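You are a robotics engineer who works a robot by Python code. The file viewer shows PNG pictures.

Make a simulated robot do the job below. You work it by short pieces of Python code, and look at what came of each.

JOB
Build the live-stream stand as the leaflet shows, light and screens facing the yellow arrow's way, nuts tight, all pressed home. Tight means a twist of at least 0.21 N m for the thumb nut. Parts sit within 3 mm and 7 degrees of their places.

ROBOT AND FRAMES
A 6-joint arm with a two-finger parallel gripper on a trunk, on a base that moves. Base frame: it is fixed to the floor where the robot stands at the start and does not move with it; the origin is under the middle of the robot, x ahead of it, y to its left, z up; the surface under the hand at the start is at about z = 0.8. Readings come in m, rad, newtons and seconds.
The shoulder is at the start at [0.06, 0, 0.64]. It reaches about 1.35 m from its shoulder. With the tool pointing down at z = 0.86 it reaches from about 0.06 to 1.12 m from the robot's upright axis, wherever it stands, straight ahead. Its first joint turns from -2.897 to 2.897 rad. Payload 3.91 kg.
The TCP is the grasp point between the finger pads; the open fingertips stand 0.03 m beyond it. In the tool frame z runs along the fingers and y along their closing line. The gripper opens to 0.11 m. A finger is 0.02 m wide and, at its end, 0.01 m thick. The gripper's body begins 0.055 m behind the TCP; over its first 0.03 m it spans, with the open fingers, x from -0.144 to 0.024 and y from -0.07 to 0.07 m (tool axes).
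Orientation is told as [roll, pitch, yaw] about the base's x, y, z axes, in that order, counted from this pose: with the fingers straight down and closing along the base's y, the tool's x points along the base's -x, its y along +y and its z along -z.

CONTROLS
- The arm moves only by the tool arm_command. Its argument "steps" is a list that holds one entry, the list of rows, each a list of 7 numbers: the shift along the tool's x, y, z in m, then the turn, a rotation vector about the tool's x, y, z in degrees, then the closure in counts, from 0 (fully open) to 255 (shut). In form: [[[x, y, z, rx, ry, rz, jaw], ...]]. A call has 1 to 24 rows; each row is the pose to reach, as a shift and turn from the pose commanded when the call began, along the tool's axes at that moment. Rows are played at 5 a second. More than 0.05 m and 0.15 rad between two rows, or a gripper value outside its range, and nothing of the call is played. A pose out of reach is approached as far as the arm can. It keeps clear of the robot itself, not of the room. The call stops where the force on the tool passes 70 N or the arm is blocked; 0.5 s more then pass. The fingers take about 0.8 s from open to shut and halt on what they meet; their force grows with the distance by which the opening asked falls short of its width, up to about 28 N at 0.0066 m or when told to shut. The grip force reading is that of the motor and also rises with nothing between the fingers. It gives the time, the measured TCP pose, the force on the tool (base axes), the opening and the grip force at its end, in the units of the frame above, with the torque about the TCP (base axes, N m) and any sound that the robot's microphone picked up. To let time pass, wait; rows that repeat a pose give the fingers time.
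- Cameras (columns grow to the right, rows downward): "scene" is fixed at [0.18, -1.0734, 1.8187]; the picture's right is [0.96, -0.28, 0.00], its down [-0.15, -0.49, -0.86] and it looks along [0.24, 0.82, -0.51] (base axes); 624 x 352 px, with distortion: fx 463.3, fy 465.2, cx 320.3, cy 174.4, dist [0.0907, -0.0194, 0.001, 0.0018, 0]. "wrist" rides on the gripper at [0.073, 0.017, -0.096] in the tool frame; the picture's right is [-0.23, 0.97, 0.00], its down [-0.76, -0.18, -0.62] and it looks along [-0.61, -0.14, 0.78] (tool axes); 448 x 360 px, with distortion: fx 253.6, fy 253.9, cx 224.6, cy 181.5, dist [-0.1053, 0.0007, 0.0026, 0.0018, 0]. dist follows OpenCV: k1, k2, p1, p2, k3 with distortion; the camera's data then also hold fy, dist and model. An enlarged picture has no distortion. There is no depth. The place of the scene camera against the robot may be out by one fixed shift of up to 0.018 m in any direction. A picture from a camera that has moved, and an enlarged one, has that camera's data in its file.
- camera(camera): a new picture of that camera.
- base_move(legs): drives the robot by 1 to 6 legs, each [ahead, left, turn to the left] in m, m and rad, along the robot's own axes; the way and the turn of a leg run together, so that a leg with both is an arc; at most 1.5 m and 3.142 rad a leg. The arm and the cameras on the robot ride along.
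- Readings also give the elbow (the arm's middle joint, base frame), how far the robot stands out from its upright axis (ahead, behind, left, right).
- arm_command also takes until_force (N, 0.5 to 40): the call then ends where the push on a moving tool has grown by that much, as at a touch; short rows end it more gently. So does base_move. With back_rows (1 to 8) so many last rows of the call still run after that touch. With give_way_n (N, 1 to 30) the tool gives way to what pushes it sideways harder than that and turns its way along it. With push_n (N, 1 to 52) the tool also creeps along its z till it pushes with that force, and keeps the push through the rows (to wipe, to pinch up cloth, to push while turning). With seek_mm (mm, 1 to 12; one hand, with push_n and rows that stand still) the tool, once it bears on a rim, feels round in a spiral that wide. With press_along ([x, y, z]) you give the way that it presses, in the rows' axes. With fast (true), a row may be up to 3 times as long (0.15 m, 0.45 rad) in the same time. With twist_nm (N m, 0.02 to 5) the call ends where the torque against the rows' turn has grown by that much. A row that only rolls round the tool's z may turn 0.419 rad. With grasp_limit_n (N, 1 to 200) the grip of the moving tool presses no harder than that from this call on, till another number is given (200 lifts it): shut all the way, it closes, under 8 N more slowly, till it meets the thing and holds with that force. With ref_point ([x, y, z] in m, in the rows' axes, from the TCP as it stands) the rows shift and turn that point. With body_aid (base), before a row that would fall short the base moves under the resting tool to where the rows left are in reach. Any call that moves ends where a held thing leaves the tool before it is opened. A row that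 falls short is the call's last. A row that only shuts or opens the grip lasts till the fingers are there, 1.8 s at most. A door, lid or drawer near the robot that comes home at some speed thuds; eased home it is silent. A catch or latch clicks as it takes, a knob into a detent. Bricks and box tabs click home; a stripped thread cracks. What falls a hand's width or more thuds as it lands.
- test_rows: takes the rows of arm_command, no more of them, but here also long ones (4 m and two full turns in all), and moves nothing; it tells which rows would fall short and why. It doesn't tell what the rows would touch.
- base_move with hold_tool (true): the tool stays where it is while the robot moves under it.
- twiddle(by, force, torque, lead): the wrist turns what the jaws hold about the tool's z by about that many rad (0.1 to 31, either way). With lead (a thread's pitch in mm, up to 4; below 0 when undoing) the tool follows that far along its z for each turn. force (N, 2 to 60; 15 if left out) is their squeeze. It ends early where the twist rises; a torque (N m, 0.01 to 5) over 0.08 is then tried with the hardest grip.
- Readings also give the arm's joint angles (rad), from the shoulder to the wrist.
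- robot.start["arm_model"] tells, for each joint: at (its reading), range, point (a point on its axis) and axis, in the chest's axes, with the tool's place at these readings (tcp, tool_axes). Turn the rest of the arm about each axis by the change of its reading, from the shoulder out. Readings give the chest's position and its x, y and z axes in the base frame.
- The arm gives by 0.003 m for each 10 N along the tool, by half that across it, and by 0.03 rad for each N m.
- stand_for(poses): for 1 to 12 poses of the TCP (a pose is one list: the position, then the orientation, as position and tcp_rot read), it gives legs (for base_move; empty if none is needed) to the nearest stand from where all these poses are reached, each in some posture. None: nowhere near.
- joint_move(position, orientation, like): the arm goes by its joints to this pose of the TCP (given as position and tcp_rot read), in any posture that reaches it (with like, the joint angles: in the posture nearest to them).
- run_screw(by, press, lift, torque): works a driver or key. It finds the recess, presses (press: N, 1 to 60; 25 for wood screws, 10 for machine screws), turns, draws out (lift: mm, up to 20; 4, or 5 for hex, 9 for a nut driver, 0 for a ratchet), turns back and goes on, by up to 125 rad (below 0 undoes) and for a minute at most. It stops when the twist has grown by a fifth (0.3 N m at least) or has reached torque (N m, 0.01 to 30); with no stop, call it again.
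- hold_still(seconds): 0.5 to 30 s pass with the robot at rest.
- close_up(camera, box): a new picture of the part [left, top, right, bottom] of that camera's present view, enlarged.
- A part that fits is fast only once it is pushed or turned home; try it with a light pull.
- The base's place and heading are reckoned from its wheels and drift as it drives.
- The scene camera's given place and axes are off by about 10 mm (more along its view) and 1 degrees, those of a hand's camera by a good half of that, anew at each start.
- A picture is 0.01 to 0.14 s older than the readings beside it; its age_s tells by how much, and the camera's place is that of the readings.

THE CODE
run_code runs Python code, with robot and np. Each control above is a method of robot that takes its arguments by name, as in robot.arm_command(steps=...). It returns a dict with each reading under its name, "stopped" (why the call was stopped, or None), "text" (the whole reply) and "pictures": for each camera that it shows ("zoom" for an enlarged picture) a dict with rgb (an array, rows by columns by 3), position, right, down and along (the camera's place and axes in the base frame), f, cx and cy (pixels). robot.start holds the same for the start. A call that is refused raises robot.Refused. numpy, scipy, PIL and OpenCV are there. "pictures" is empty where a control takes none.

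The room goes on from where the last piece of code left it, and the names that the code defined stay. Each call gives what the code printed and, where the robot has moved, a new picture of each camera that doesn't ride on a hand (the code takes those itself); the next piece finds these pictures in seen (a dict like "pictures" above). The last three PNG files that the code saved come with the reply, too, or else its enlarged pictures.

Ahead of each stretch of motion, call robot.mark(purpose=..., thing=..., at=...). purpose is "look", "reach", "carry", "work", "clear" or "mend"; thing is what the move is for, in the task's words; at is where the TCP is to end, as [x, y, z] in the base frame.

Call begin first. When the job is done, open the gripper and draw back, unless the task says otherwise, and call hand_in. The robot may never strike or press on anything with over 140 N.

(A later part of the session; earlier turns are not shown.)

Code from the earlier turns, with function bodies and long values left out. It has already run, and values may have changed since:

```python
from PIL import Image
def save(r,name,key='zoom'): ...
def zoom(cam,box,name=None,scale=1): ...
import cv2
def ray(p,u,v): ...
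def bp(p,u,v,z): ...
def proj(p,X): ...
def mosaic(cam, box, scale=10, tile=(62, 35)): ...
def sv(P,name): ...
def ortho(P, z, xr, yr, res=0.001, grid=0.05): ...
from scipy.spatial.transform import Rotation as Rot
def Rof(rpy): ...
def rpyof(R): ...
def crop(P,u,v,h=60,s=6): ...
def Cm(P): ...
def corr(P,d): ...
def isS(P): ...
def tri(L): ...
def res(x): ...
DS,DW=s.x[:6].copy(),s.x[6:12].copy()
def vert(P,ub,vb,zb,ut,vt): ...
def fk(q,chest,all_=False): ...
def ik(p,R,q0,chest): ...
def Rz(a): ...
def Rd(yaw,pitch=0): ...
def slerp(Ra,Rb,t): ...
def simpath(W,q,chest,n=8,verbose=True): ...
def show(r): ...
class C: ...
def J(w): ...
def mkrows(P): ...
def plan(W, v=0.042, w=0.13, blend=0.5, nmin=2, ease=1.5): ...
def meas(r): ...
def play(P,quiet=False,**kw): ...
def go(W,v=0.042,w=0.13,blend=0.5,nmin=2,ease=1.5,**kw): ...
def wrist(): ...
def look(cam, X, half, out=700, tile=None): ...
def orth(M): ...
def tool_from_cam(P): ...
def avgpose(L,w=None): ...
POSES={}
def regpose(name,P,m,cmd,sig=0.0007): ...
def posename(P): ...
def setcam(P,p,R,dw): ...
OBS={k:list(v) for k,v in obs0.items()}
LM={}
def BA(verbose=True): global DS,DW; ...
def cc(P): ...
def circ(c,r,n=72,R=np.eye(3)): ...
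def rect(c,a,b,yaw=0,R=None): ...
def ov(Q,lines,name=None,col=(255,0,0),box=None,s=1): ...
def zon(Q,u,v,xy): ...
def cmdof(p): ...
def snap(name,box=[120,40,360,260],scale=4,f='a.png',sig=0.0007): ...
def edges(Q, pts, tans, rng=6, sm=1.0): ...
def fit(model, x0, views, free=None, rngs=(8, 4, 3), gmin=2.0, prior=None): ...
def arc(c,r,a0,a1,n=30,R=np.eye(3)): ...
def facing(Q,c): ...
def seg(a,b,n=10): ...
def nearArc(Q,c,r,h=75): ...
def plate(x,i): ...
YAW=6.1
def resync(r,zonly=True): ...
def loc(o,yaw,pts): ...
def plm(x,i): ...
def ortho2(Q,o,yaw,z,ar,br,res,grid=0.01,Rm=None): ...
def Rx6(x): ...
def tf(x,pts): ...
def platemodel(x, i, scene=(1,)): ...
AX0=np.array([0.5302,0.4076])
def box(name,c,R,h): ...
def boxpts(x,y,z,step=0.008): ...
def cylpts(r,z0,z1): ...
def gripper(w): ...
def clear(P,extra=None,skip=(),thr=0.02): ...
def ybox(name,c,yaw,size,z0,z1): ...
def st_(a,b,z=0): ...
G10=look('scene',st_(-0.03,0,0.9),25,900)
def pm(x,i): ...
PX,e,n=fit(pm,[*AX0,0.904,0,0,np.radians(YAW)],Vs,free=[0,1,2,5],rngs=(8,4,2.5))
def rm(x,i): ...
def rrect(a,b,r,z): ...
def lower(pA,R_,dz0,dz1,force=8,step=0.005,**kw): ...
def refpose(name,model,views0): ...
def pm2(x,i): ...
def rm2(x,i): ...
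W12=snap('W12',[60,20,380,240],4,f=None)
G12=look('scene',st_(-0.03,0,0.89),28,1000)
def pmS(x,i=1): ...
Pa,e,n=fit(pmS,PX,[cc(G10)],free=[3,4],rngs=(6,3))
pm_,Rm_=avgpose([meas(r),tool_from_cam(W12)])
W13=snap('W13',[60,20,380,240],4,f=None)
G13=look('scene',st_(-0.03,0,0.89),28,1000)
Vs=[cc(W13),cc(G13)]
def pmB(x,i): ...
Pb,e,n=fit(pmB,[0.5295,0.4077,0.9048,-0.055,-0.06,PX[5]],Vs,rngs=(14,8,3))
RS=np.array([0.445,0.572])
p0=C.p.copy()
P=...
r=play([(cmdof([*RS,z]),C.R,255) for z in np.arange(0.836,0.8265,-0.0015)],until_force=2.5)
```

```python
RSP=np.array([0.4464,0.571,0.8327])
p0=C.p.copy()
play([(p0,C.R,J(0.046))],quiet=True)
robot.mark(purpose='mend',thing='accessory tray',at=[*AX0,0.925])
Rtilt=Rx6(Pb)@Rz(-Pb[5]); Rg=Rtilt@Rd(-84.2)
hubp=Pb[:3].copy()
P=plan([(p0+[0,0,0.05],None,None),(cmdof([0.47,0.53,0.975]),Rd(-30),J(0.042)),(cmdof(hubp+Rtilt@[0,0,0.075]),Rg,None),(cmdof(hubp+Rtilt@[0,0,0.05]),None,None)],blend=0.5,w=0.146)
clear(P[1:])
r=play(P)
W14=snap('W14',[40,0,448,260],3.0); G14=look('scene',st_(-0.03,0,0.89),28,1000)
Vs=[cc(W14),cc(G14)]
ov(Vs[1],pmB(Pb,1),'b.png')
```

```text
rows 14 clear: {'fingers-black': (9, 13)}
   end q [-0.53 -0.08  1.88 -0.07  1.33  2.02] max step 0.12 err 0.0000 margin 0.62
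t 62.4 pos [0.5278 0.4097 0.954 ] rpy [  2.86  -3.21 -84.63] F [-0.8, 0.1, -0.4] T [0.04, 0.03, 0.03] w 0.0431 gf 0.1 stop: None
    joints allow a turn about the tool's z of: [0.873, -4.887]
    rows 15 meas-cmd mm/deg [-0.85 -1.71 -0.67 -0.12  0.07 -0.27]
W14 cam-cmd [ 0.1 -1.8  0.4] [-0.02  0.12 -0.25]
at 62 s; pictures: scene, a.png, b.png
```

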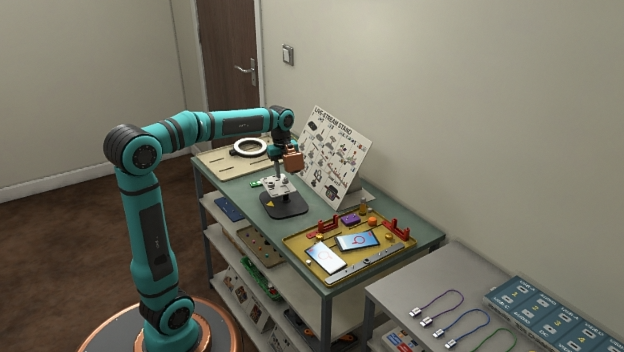

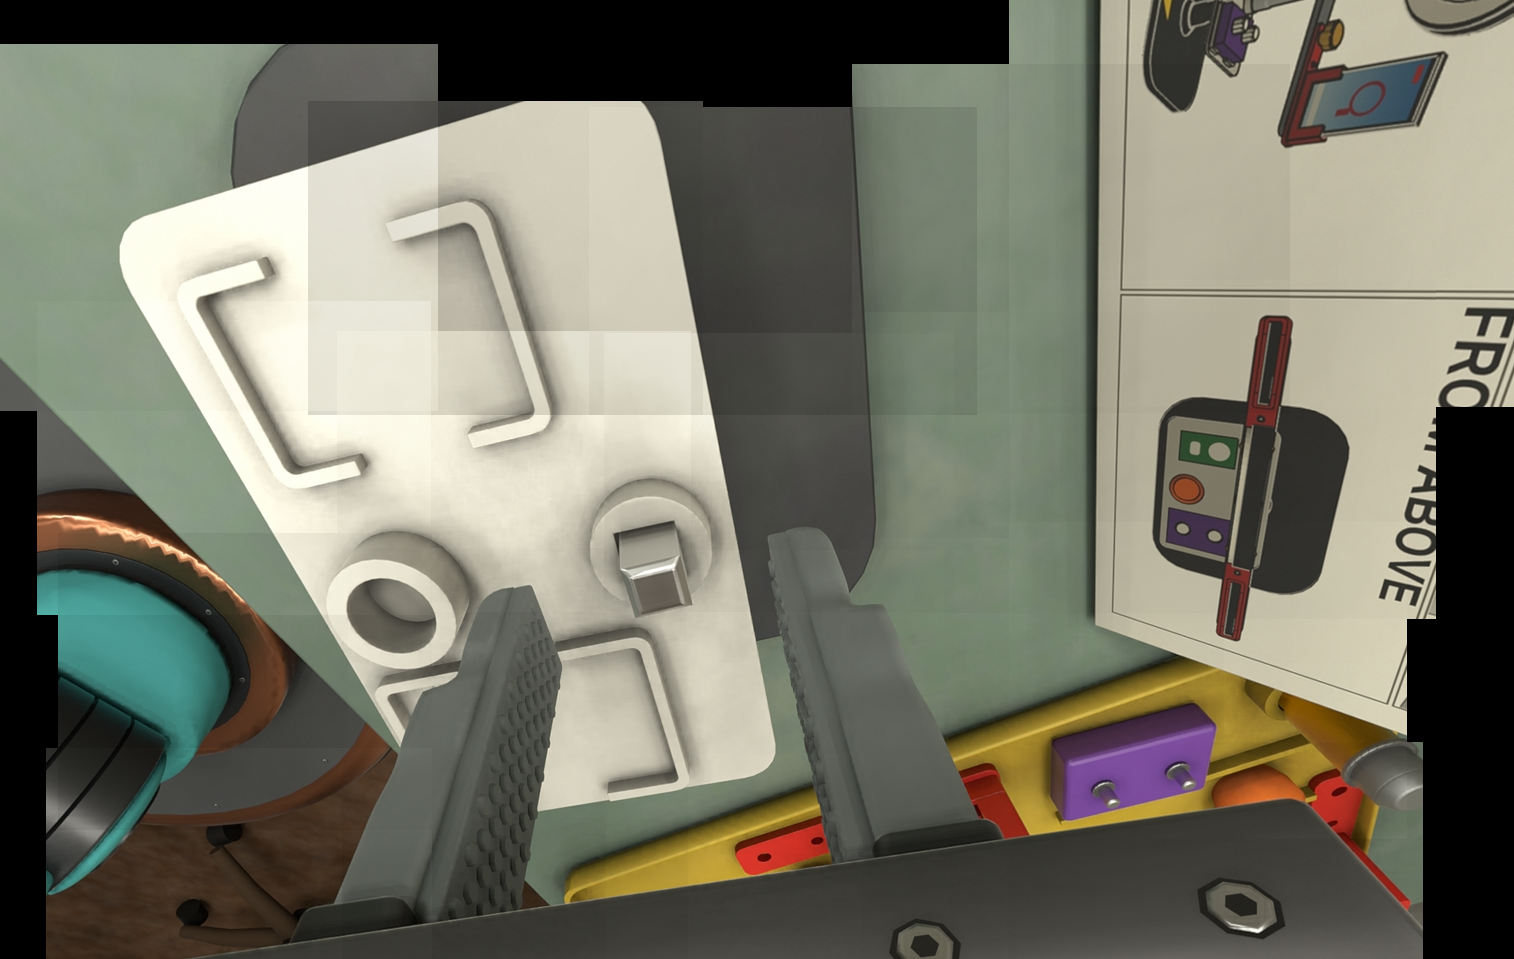

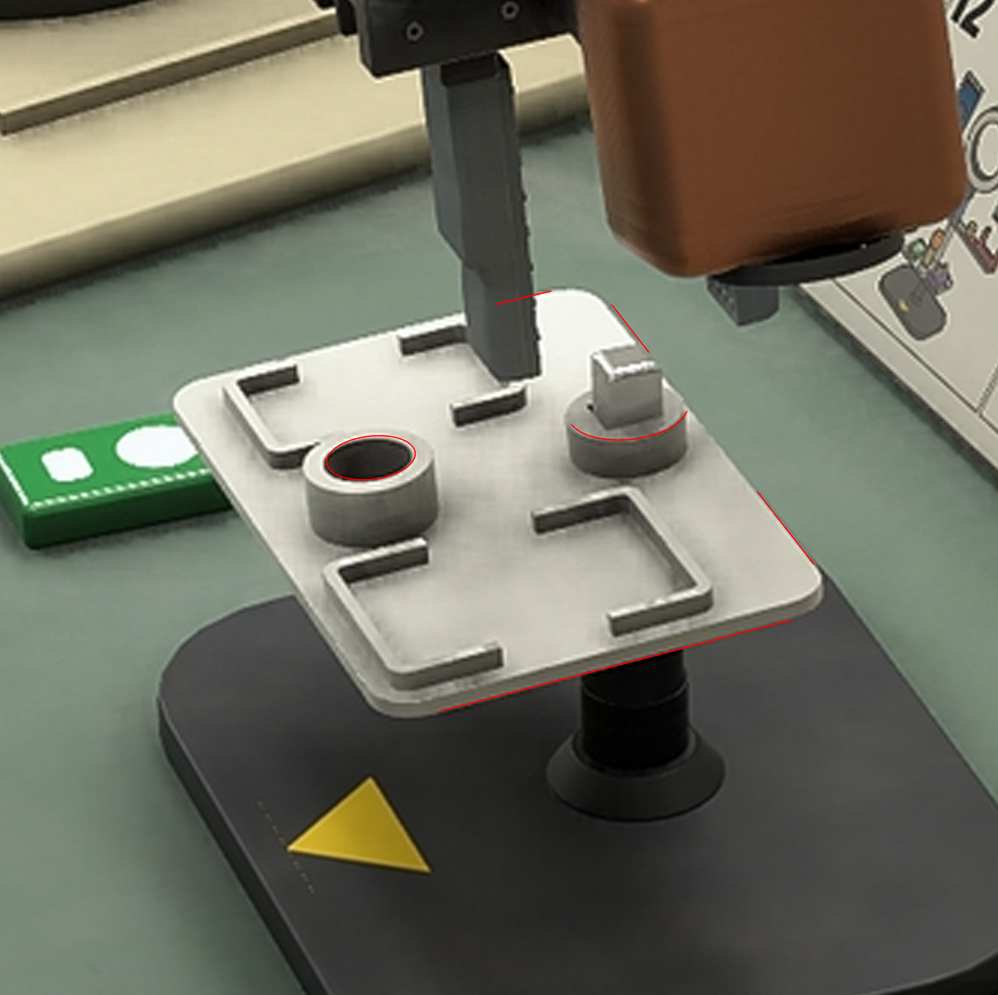

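```python
OBS['l3']+=[(W14,1113,612)]; OBS['l4']+=[(W14,1121,292.5)]; OBS['knobA']+=[(W14,1112,803)]; OBS['knobB']+=[(W14,1190,786)]; OBS['cr1h']+=[(W14,764,857)]
for n in ['W3','W6','W9','W11','W12','W13']: POSES.pop(n,None)
BA(False); print(DS,DW,LM['spig'])
Vs=[cc(W14),cc(G14)]; T=POSES['W14']['fit']
def pmC(x,i):
    if i==1: return pmB(x,1)
    L=[arc([-0.058,0,0.004],0.0095,0,360,40),seg([0.018,0.06,-0.01],[0.018,0.0,-0.01],20),seg([0.018,-0.06,-0.01],[0.018,-0.03,-0.01],10),seg([-0.07,0.0777,-0.01],[-0.02,0.0777,-0.01],15),seg([-0.0803,0.065,-0.01],[-0.0803,0.02,-0.01],15)]
    return [tf(x,l) for l in L]
Pb,e,n=fit(pmC,Pb,Vs,rngs=(10,5,3)); print('plate now',Pb[:3],np.degrees(Pb[3:]),e); print(T[0]-C.p,np.degrees(Rot.from_matrix(T[1]@C.R.T).as_rotvec()))
ov(Vs[0],pmC(Pb,0),'a.png',box=[80,80,900,850])
```

```text
[-0.0008 -0.0029 -0.0208  0.0097  0.0275 -0.0022] [ 0.0005 -0.0004  0.0001  0.0119  0.0031 -0.0025] [0.5298 0.4076 0.8336]
plate now [0.5297 0.4087 0.9043] [-3.4109 -3.0057  5.8391] 0.26998053201427796
[ 0.0001 -0.0014 -0.0006] [ 0.0039  0.1195 -0.2123]
at 62 s; pictures: a.png
```

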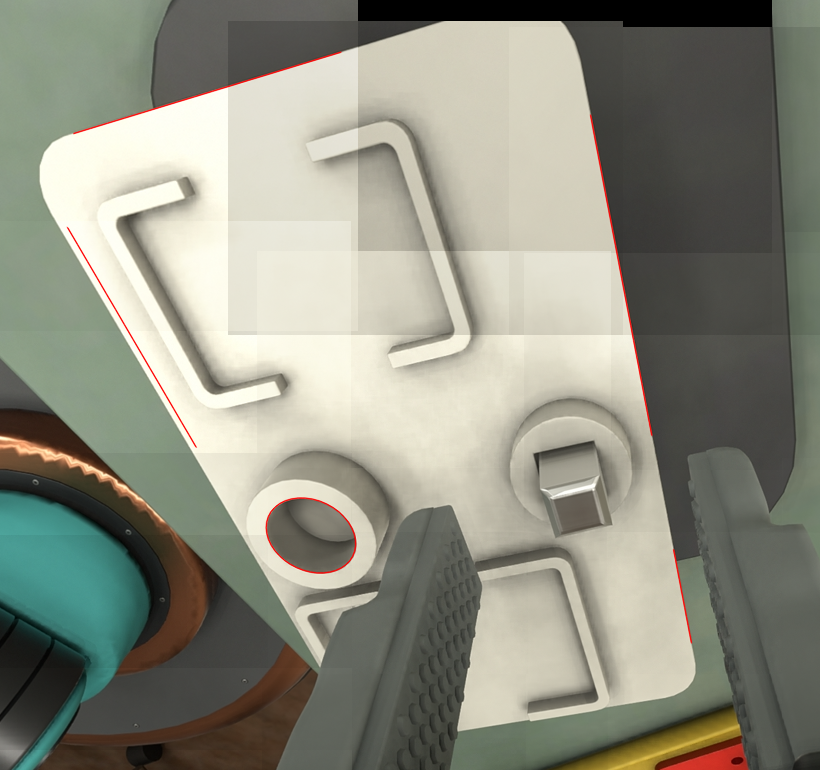

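```python
C.off=T[0]-C.p
Rtilt=Rx6(Pb)@Rz(-Pb[5]); Rg=Rtilt@Rd(-84.0)
tg=cmdof(Pb[:3]+Rtilt@[0,0,0.0215])
r=play(plan([(tg,Rg,J(0.038))],v=0.015)+[(tg,Rg,255)])
AX0=np.array([0.5301,0.4076])
lv=cmdof([*AX0,0.9036+0.0215])
P=plan([(lv+[0,0,0.001],Rd(-83.9),None),(lv+[0,0,0.011],None,None)],v=0.005,w=0.03,blend=0.3)
r=play(P,until_force=12)
G=look('scene',st_(-0.03,0,0.89),28,1000); ov(cc(G),pmB(PX+[0,0,0.011,0,0,0],1),'b.png')
```

```text
t 64.1 pos [0.5285 0.4098 0.9269] rpy [  2.98  -3.55 -84.05] F [3.5, 1.0, 0.5] T [0.05, 0.01, -0.01] w 0.0244 gf 27.2 stop: None
    joints allow a turn about the tool's z of: [0.873, -4.887]
    rows 5 meas-cmd mm/deg [ 0.14 -1.45  0.5  -0.14  0.01  0.12]
t 66.0 pos [0.5276 0.4077 0.9288] rpy [  0.63  -0.17 -83.88] F [-0.5, 0.9, 0.7] T [0.07, 0.03, 0.03] w 0.0244 gf 28.3 stop: stopped in row 7: the force on the tool changed by as much as was asked; the commanded pose now lies on the row's line, as far along as the tool got
    joints allow a turn about the tool's z of: [1.047, -4.887] | heard: pop | stopped in row 7: the force on the tool changed by as much as was asked; the commanded pose now lies on the row's line, as far along as the tool got
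    rows 7 meas-cmd mm/deg [-2.39 -1.27 -7.93 -0.1  -0.64  0.02]
at 66 s; pictures: scene, b.png
```

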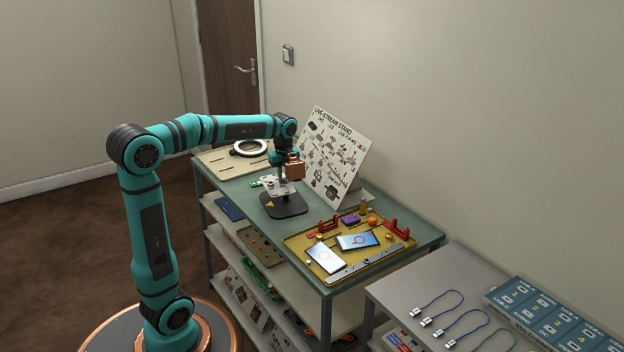

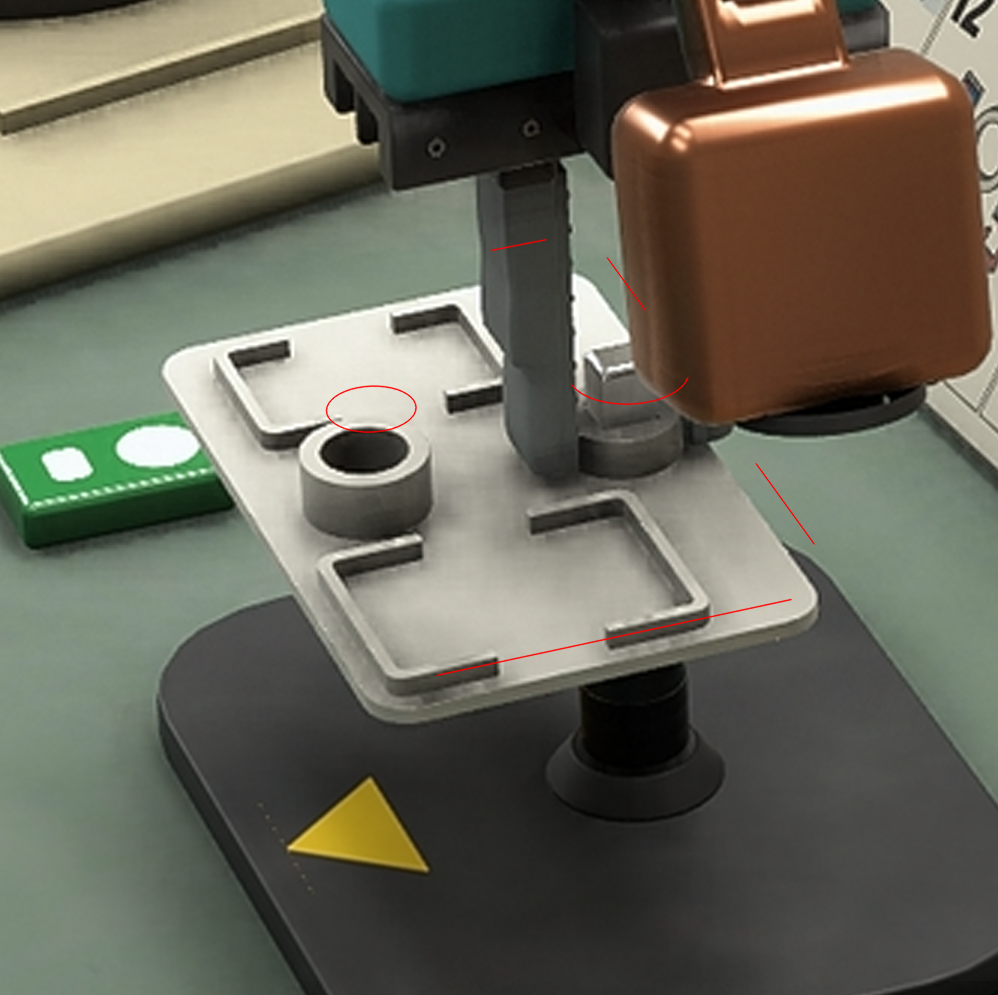

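```python
a=G14['rgb'][560:860,520:760]; b=G['rgb'][560:860,520:760]
a2=G14['rgb'][300:500,520:760]; b2=G['rgb'][300:500,520:760]
g=lambda x: np.clip((x/255.)**0.55*255,0,255).astype(np.uint8)
im=np.vstack([np.hstack([a2,b2]),np.hstack([g(a),g(b)])]); Image.fromarray(cv2.resize(im,None,fx=2.4,fy=2.4,interpolation=cv2.INTER_CUBIC)).save('b.png')
W15=snap('W15',[40,0,448,260],3.0)
```

```text
W15 cam-cmd [-3.  -0.8 -7.9] [-0.11 -0.57  0.02]
at 66 s; pictures: b.png, a.png
```

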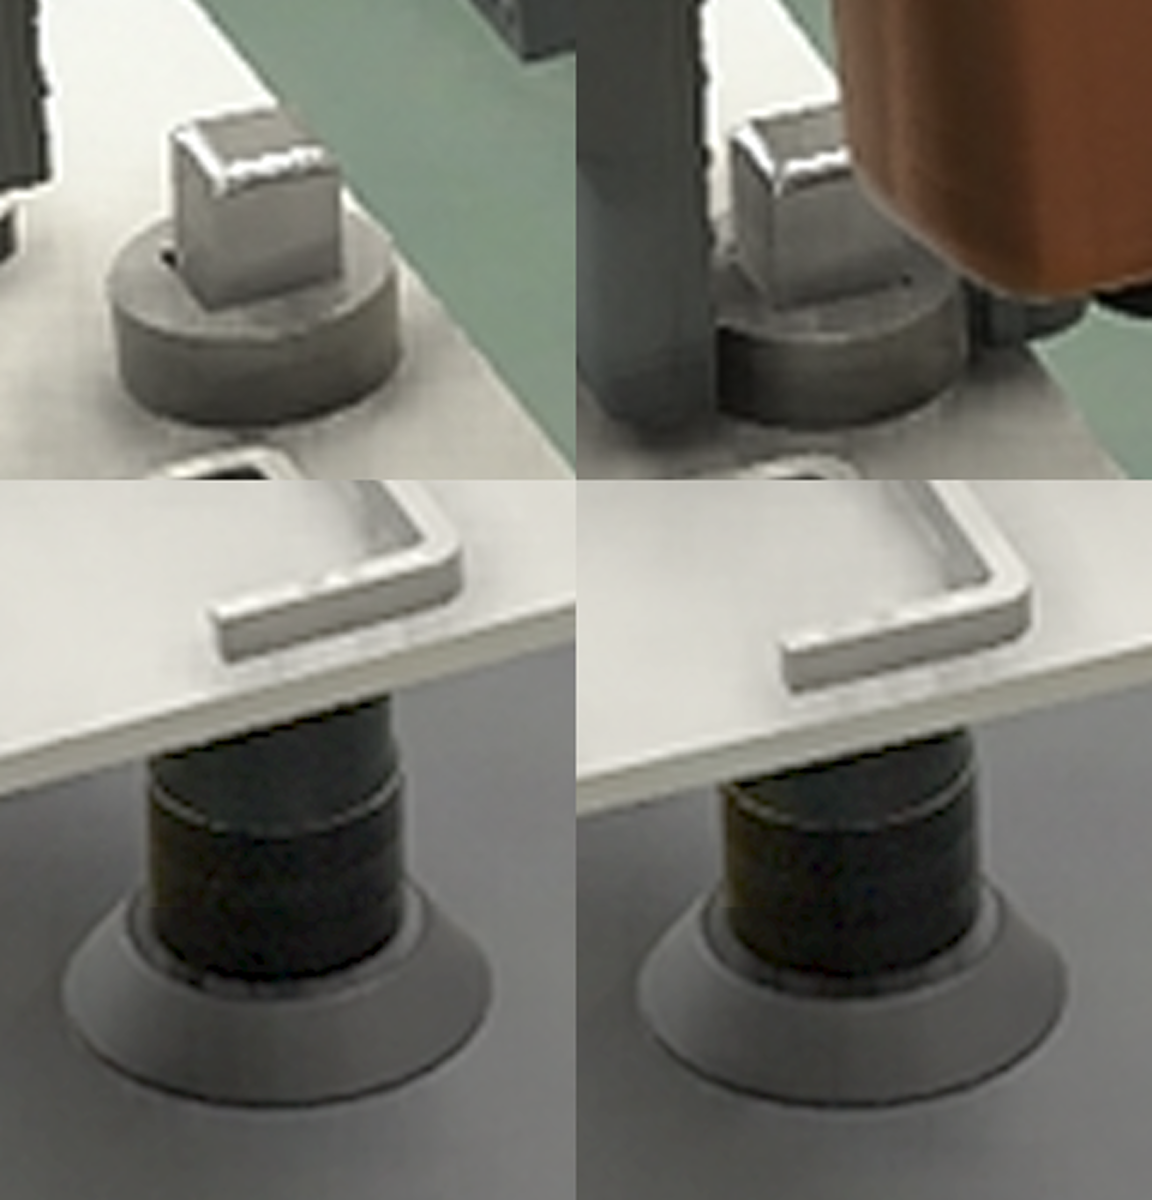

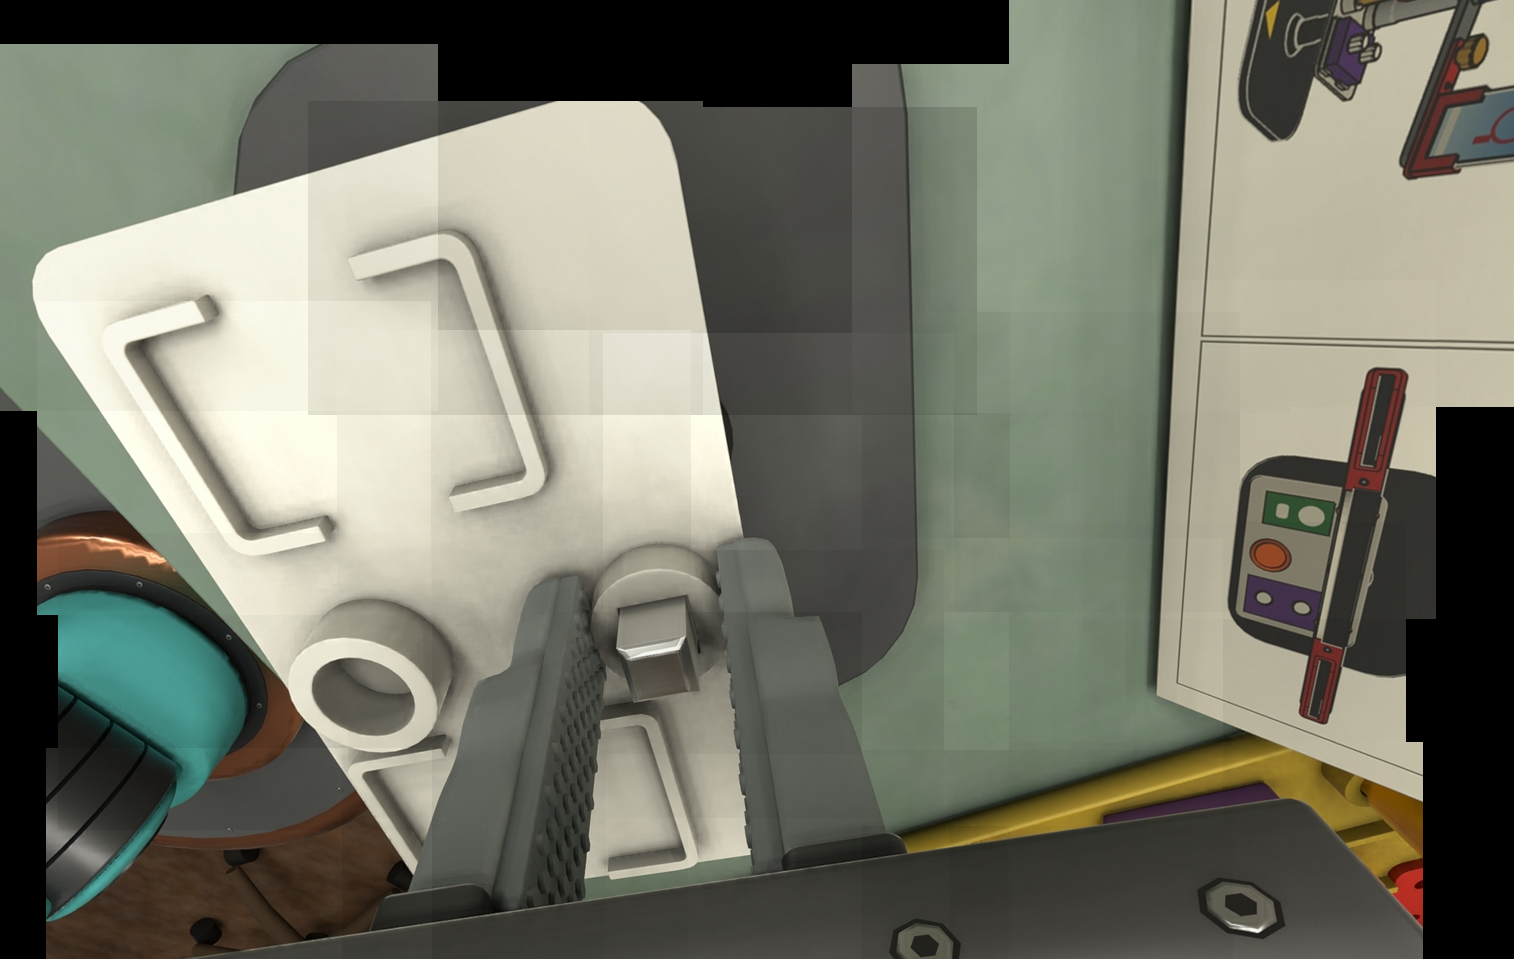

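```python
OBS['l3']+=[(W15,1177,684)]; OBS['l4']+=[(W15,1202,339)]
T=(POSES['W15']['p'],POSES['W15']['R'])
C.off=np.array([-0.0005,-0.001,0.0]); C.p=T[0]-C.off; C.R=T[1]
P=plan([(C.p+[0.0019,-0.0002,0.001],Rd(-83.9),None),(C.p+[0.0019,-0.0002,0.009],None,None)],v=0.004,w=0.03,blend=0.3)
r=play(P,until_force=10)
G15=look('scene',st_(-0.03,0,0.89),28,1000)
def cmp(A,B,boxes,s=2.4,name='b.png'):
    im=np.vstack([np.hstack([g(A['rgb'][b[1]:b[3],b[0]:b[2]]),g(B['rgb'][b[1]:b[3],b[0]:b[2]])]) for b in boxes]); Image.fromarray(cv2.resize(im,None,fx=s,fy=s,interpolation=cv2.INTER_CUBIC)).save(name)
cmp(G14,G15,[[520,300,760,500],[520,600,760,860]])
```

```text
t 67.5 pos [0.5295 0.4082 0.9358] rpy [ -0.4    0.17 -83.94] F [-0.3, -0.7, -1.4] T [-0.02, -0.02, 0.0] w 0.0244 gf 27.4 stop: None
    joints allow a turn about the tool's z of: [1.047, -4.887]
    rows 5 meas-cmd mm/deg [-0.22 -0.56 -2.03  0.13  0.42 -0.04]
at 68 s; pictures: scene, b.png
```

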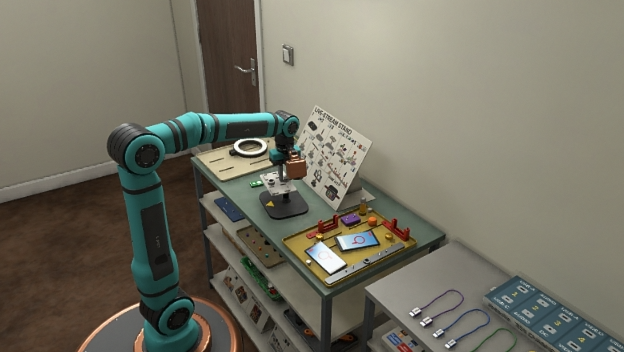

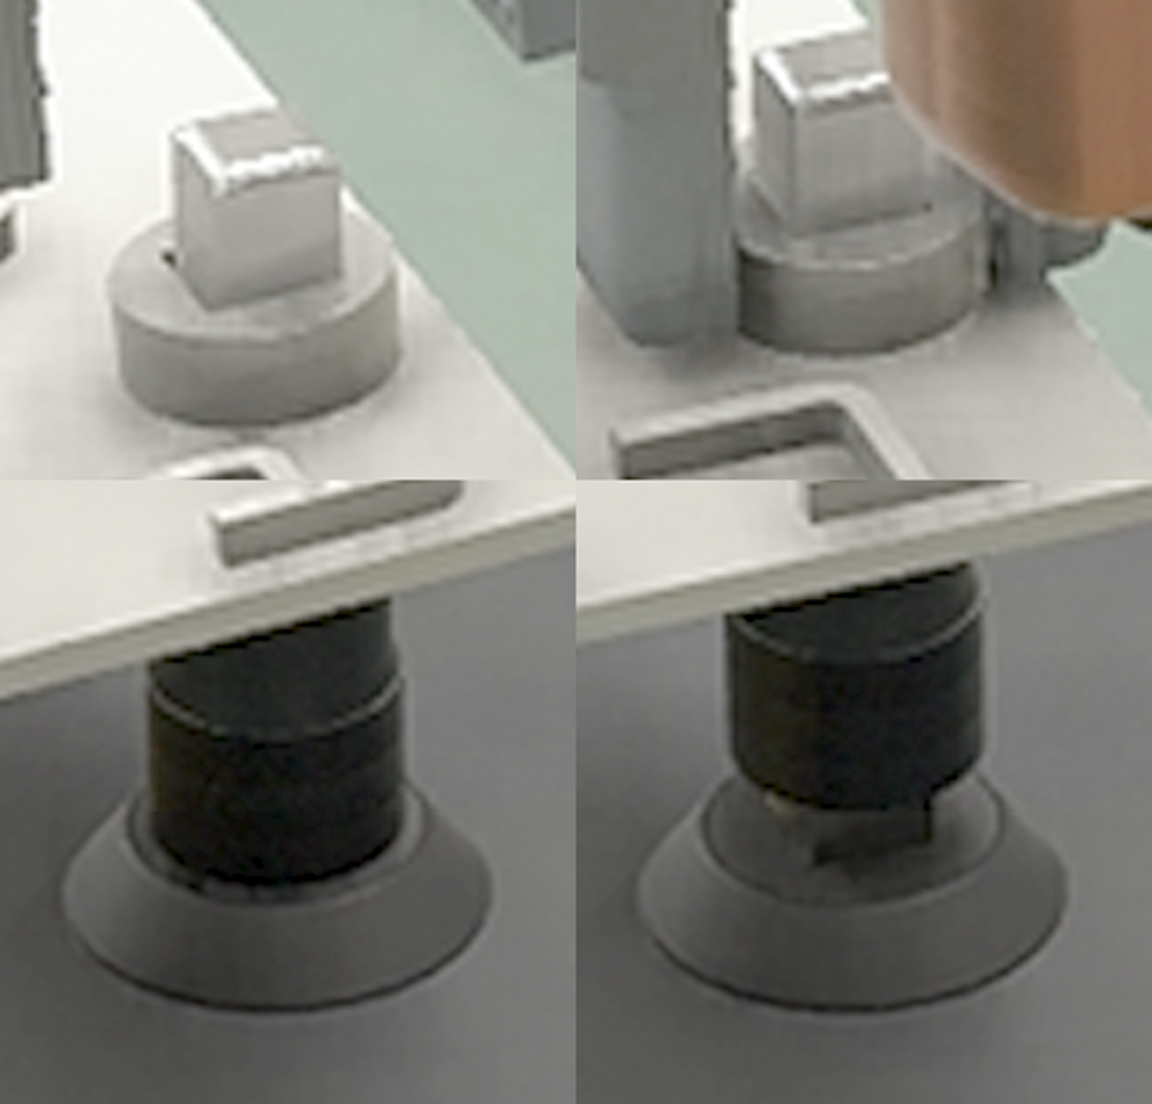

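```python
robot.mark(purpose='mend',thing='black pole and accessory tray',at=[*AX0,0.925])
r=play([(C.p,C.R,255)]*9,push_n=26); print(resync(r,False))
G16=look('scene',st_(-0.03,0,0.89),28,1000)
cmp(G14,G16,[[520,300,760,500],[520,600,760,860]]); ov(cc(G16),pmB(PX,1),'a.png')
```

```text
t 69.5 pos [0.53   0.4082 0.9234] rpy [ -0.23   0.17 -84.  ] F [-0.5, 0.4, 22.1] T [0.09, -0.09, 0.0] w 0.0244 gf 28.1 stop: None
    mean force: [0.07, 1.12, 14.07] | joints allow a turn about the tool's z of: [1.047, -4.887] | heard: snap
    rows 9 meas-cmd mm/deg [  0.28  -0.56 -14.43   0.15   0.25  -0.1 ]
[0.5305 0.408  0.924 ]
at 70 s; pictures: scene, b.png, a.png
```

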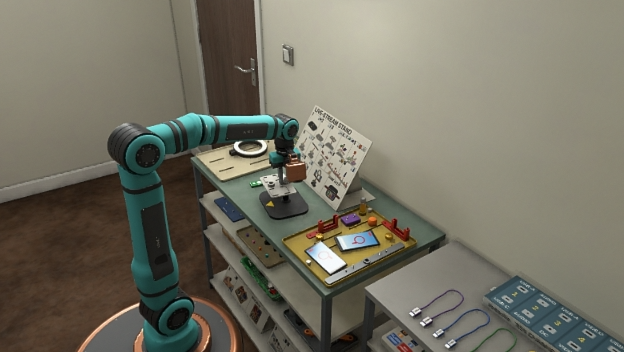

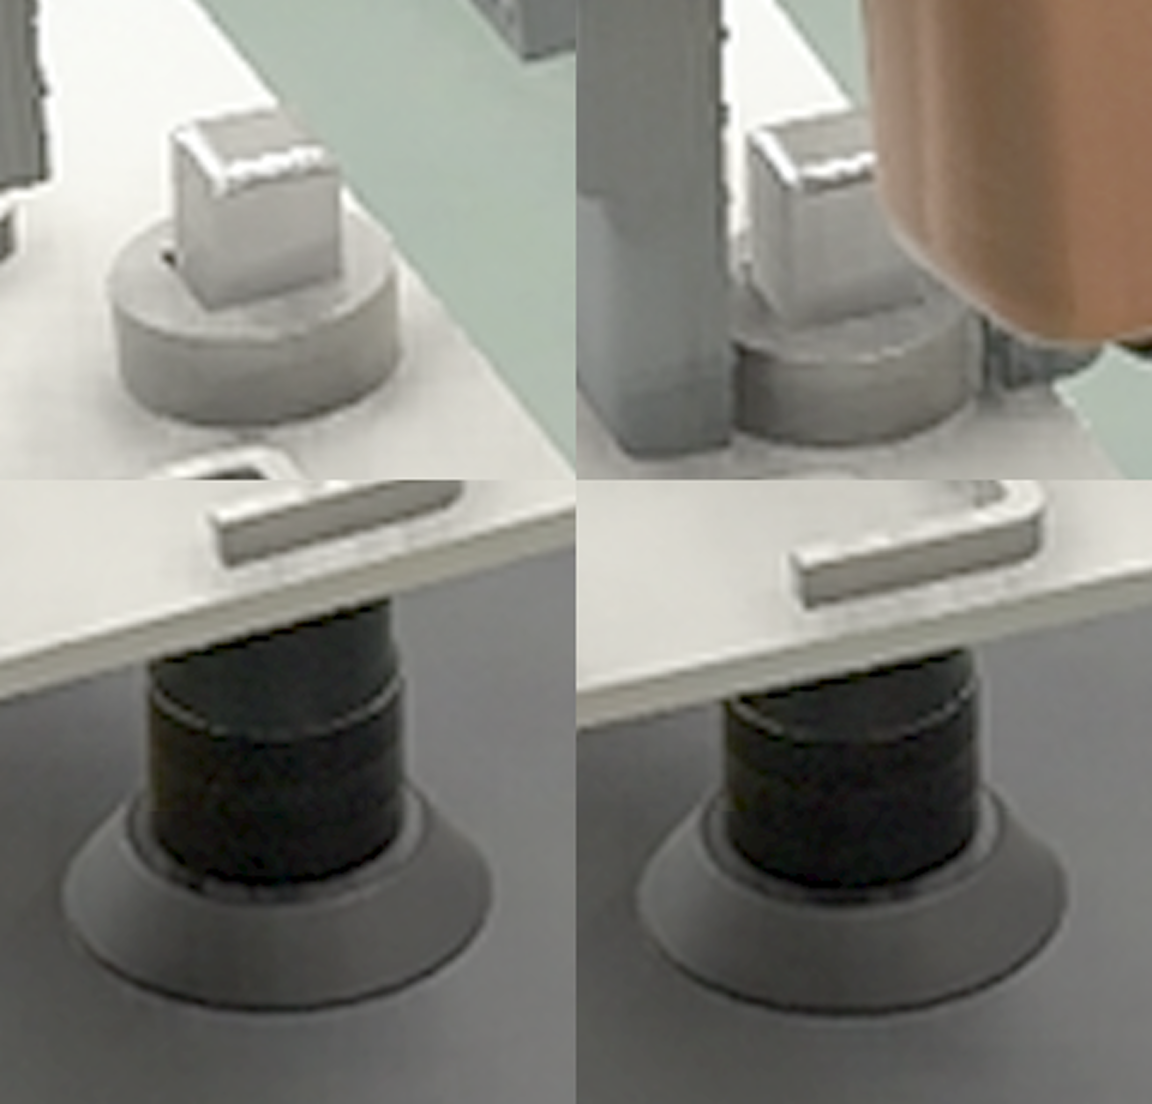

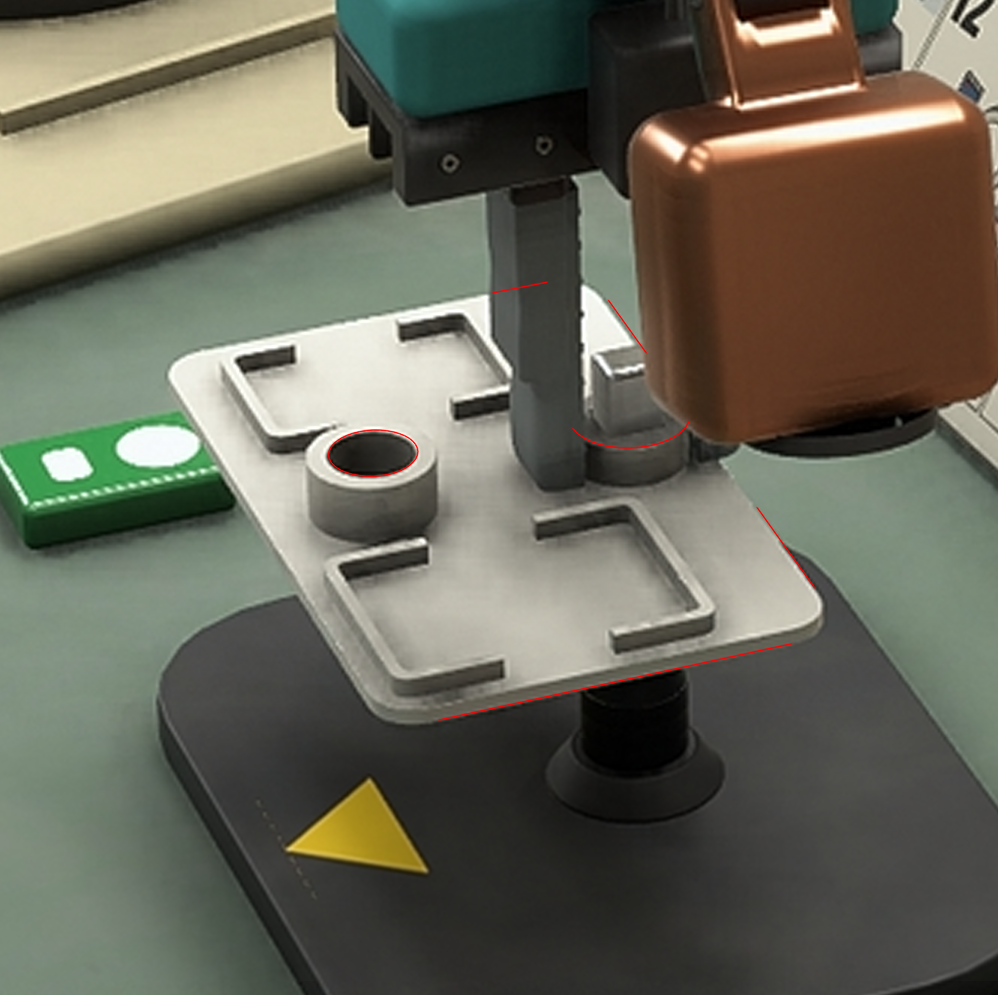

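```python
p0=C.p+[0,0,0.0098]
r=play([(p0+[0,0,-0.004],C.R,255)]+[(p0,C.R,255)]*3)
```

```text
t 70.4 pos [0.53   0.4082 0.9234] rpy [ -0.46   0.   -83.94] F [-0.7, 0.9, 0.6] T [0.06, -0.13, 0.01] w 0.0244 gf 27.7 stop: None
    mean force: [-0.83, 0.22, 1.35] | joints allow a turn about the tool's z of: [1.047, -4.887]
    rows 4 meas-cmd mm/deg [-1.11 -0.72 -3.8  -0.05  0.46 -0.04]
at 70 s; pictures: scene
```

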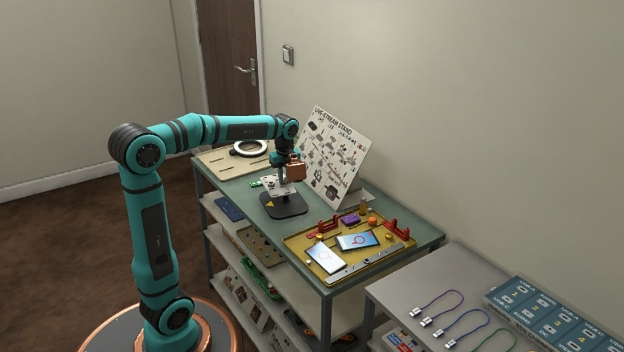

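```python
r=play([(C.p+[0,0,0.0015],C.R,255)]*3)
if r['force'][2]<-2 and 'pop' not in r['text']:
    resync(r,False); p0=C.p.copy()
    robot.mark(purpose='clear',thing='accessory tray',at=[*AX0,0.97])
    play([(p0+[0,0,-0.001],C.R,J(0.044))],quiet=True)
    robot.mark(purpose='reach',thing='green remote',at=[0.4445,0.571,0.836])
    P=plan([(p0+[0,0,0.05],None,None),(cmdof([0.455,0.555,0.97]),Rd(-15),None),(cmdof([0.4445,0.571,0.92]),Rd(5.8),None),(cmdof([0.4445,0.571,0.865]),None,None)],blend=0.5,w=0.146)
    clear(P[1:]); r=play(P)
    W16=snap('W16',[60,0,400,260],3.2)
    G16=look('scene',st_(-0.03,0,0.89),28,1000); ov(cc(G16),pmB(PX,1),'b.png')
```

```text
t 71.1 pos [0.53   0.4083 0.9234] rpy [ -0.34  -0.06 -83.88] F [0.3, -0.9, -2.8] T [0.05, -0.11, 0.0] w 0.0244 gf 27.4 stop: None
    mean force: [0.7, -0.05, -1.67] | joints allow a turn about the tool's z of: [1.047, -4.887]
    rows 3 meas-cmd mm/deg [-1.11 -0.62 -5.3  -0.09  0.34  0.02]
rows 14 clear: {'fingers-black': (20, 0)}
   end q [-0.82  0.01  1.95  0.    1.19  0.72] max step 0.13 err 0.0000 margin 0.62
t 75.6 pos [0.4438 0.5714 0.8673] rpy [-0.34  0.46  5.73] F [0.6, -0.5, -0.6] T [-0.02, 0.02, 0.05] w 0.0445 gf 0.1 stop: None
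    joints allow a turn about the tool's z of: [2.269, -3.665]
    rows 15 meas-cmd mm/deg [-1.2  -0.6   2.3  -0.39  0.42 -0.07]
W16 cam-cmd [-0.4 -0.9  1.7] [-0.39  0.54 -0.13]
at 76 s; pictures: scene, a.png, b.png
```

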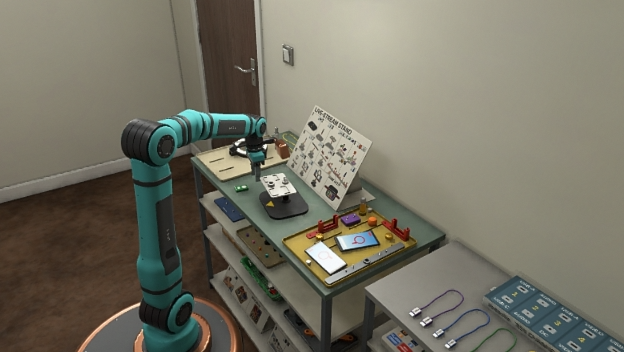

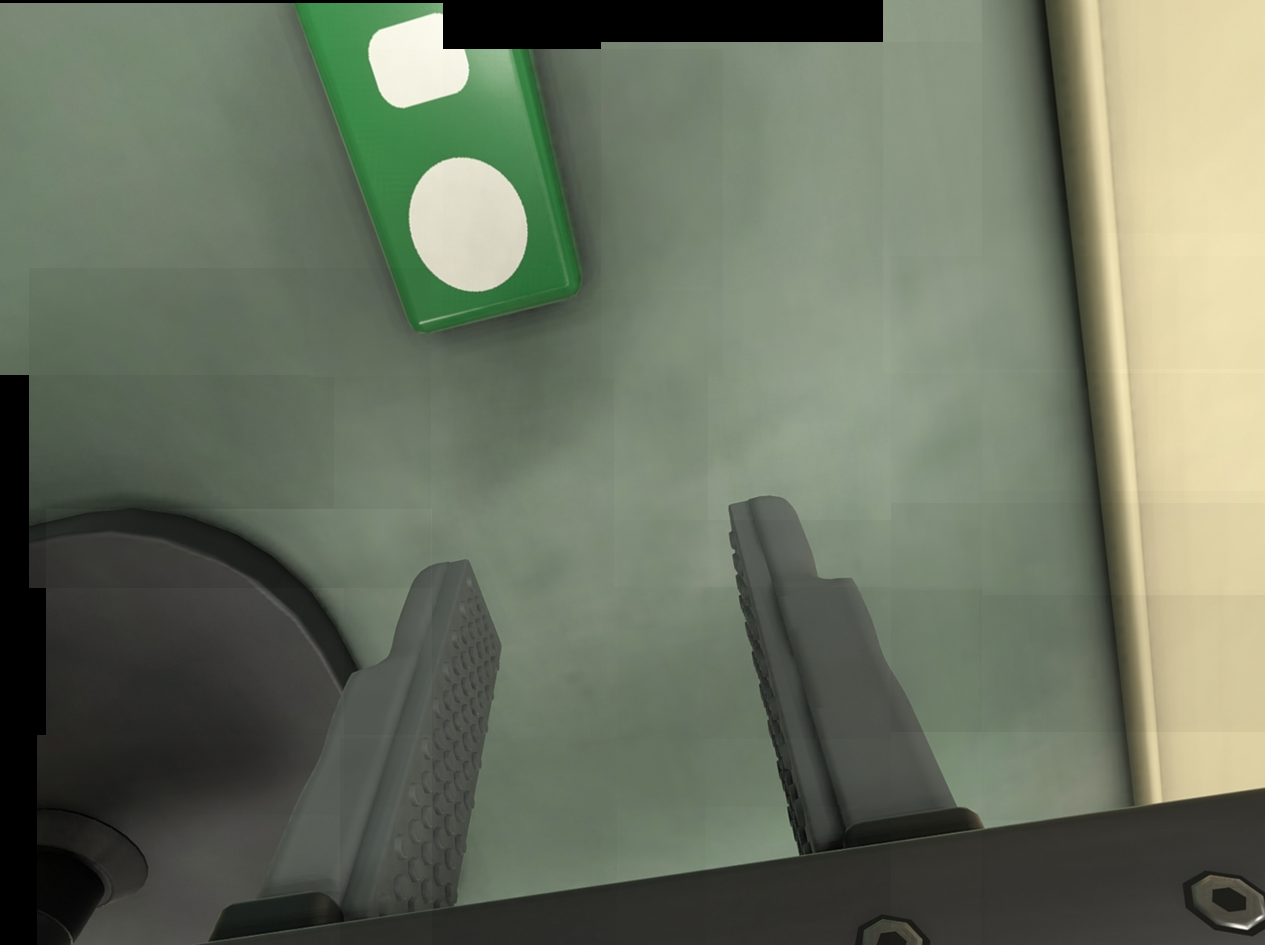

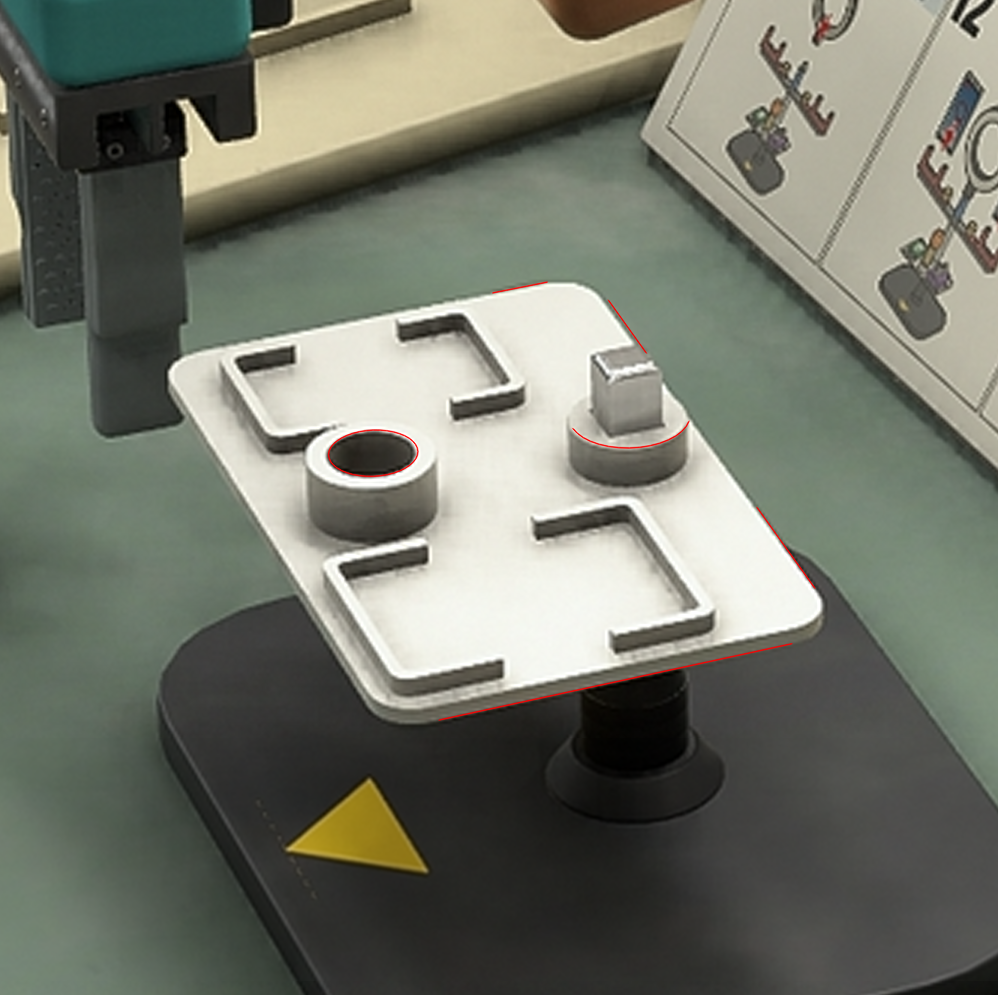

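```python
GR=look('scene',[0.42,0.57,0.83],30,1000); sv(GR,'b.png')
W=mosaic('wrist',[100,0,330,130],4); sv(W,'a.png')
print(bp(cc(W16),468,224,0.8125), bp(cc(W16),418,60,0.8125))
print(bp(cc(G15),162,446,0.8125),bp(cc(G15),66,466,0.8125))
```

```text
[0.3888 0.5548 0.8125] [0.367  0.5525 0.8125]
[0.4564 0.572  0.8125] [0.433  0.5694 0.8125]
at 76 s; pictures: b.png, a.png
```

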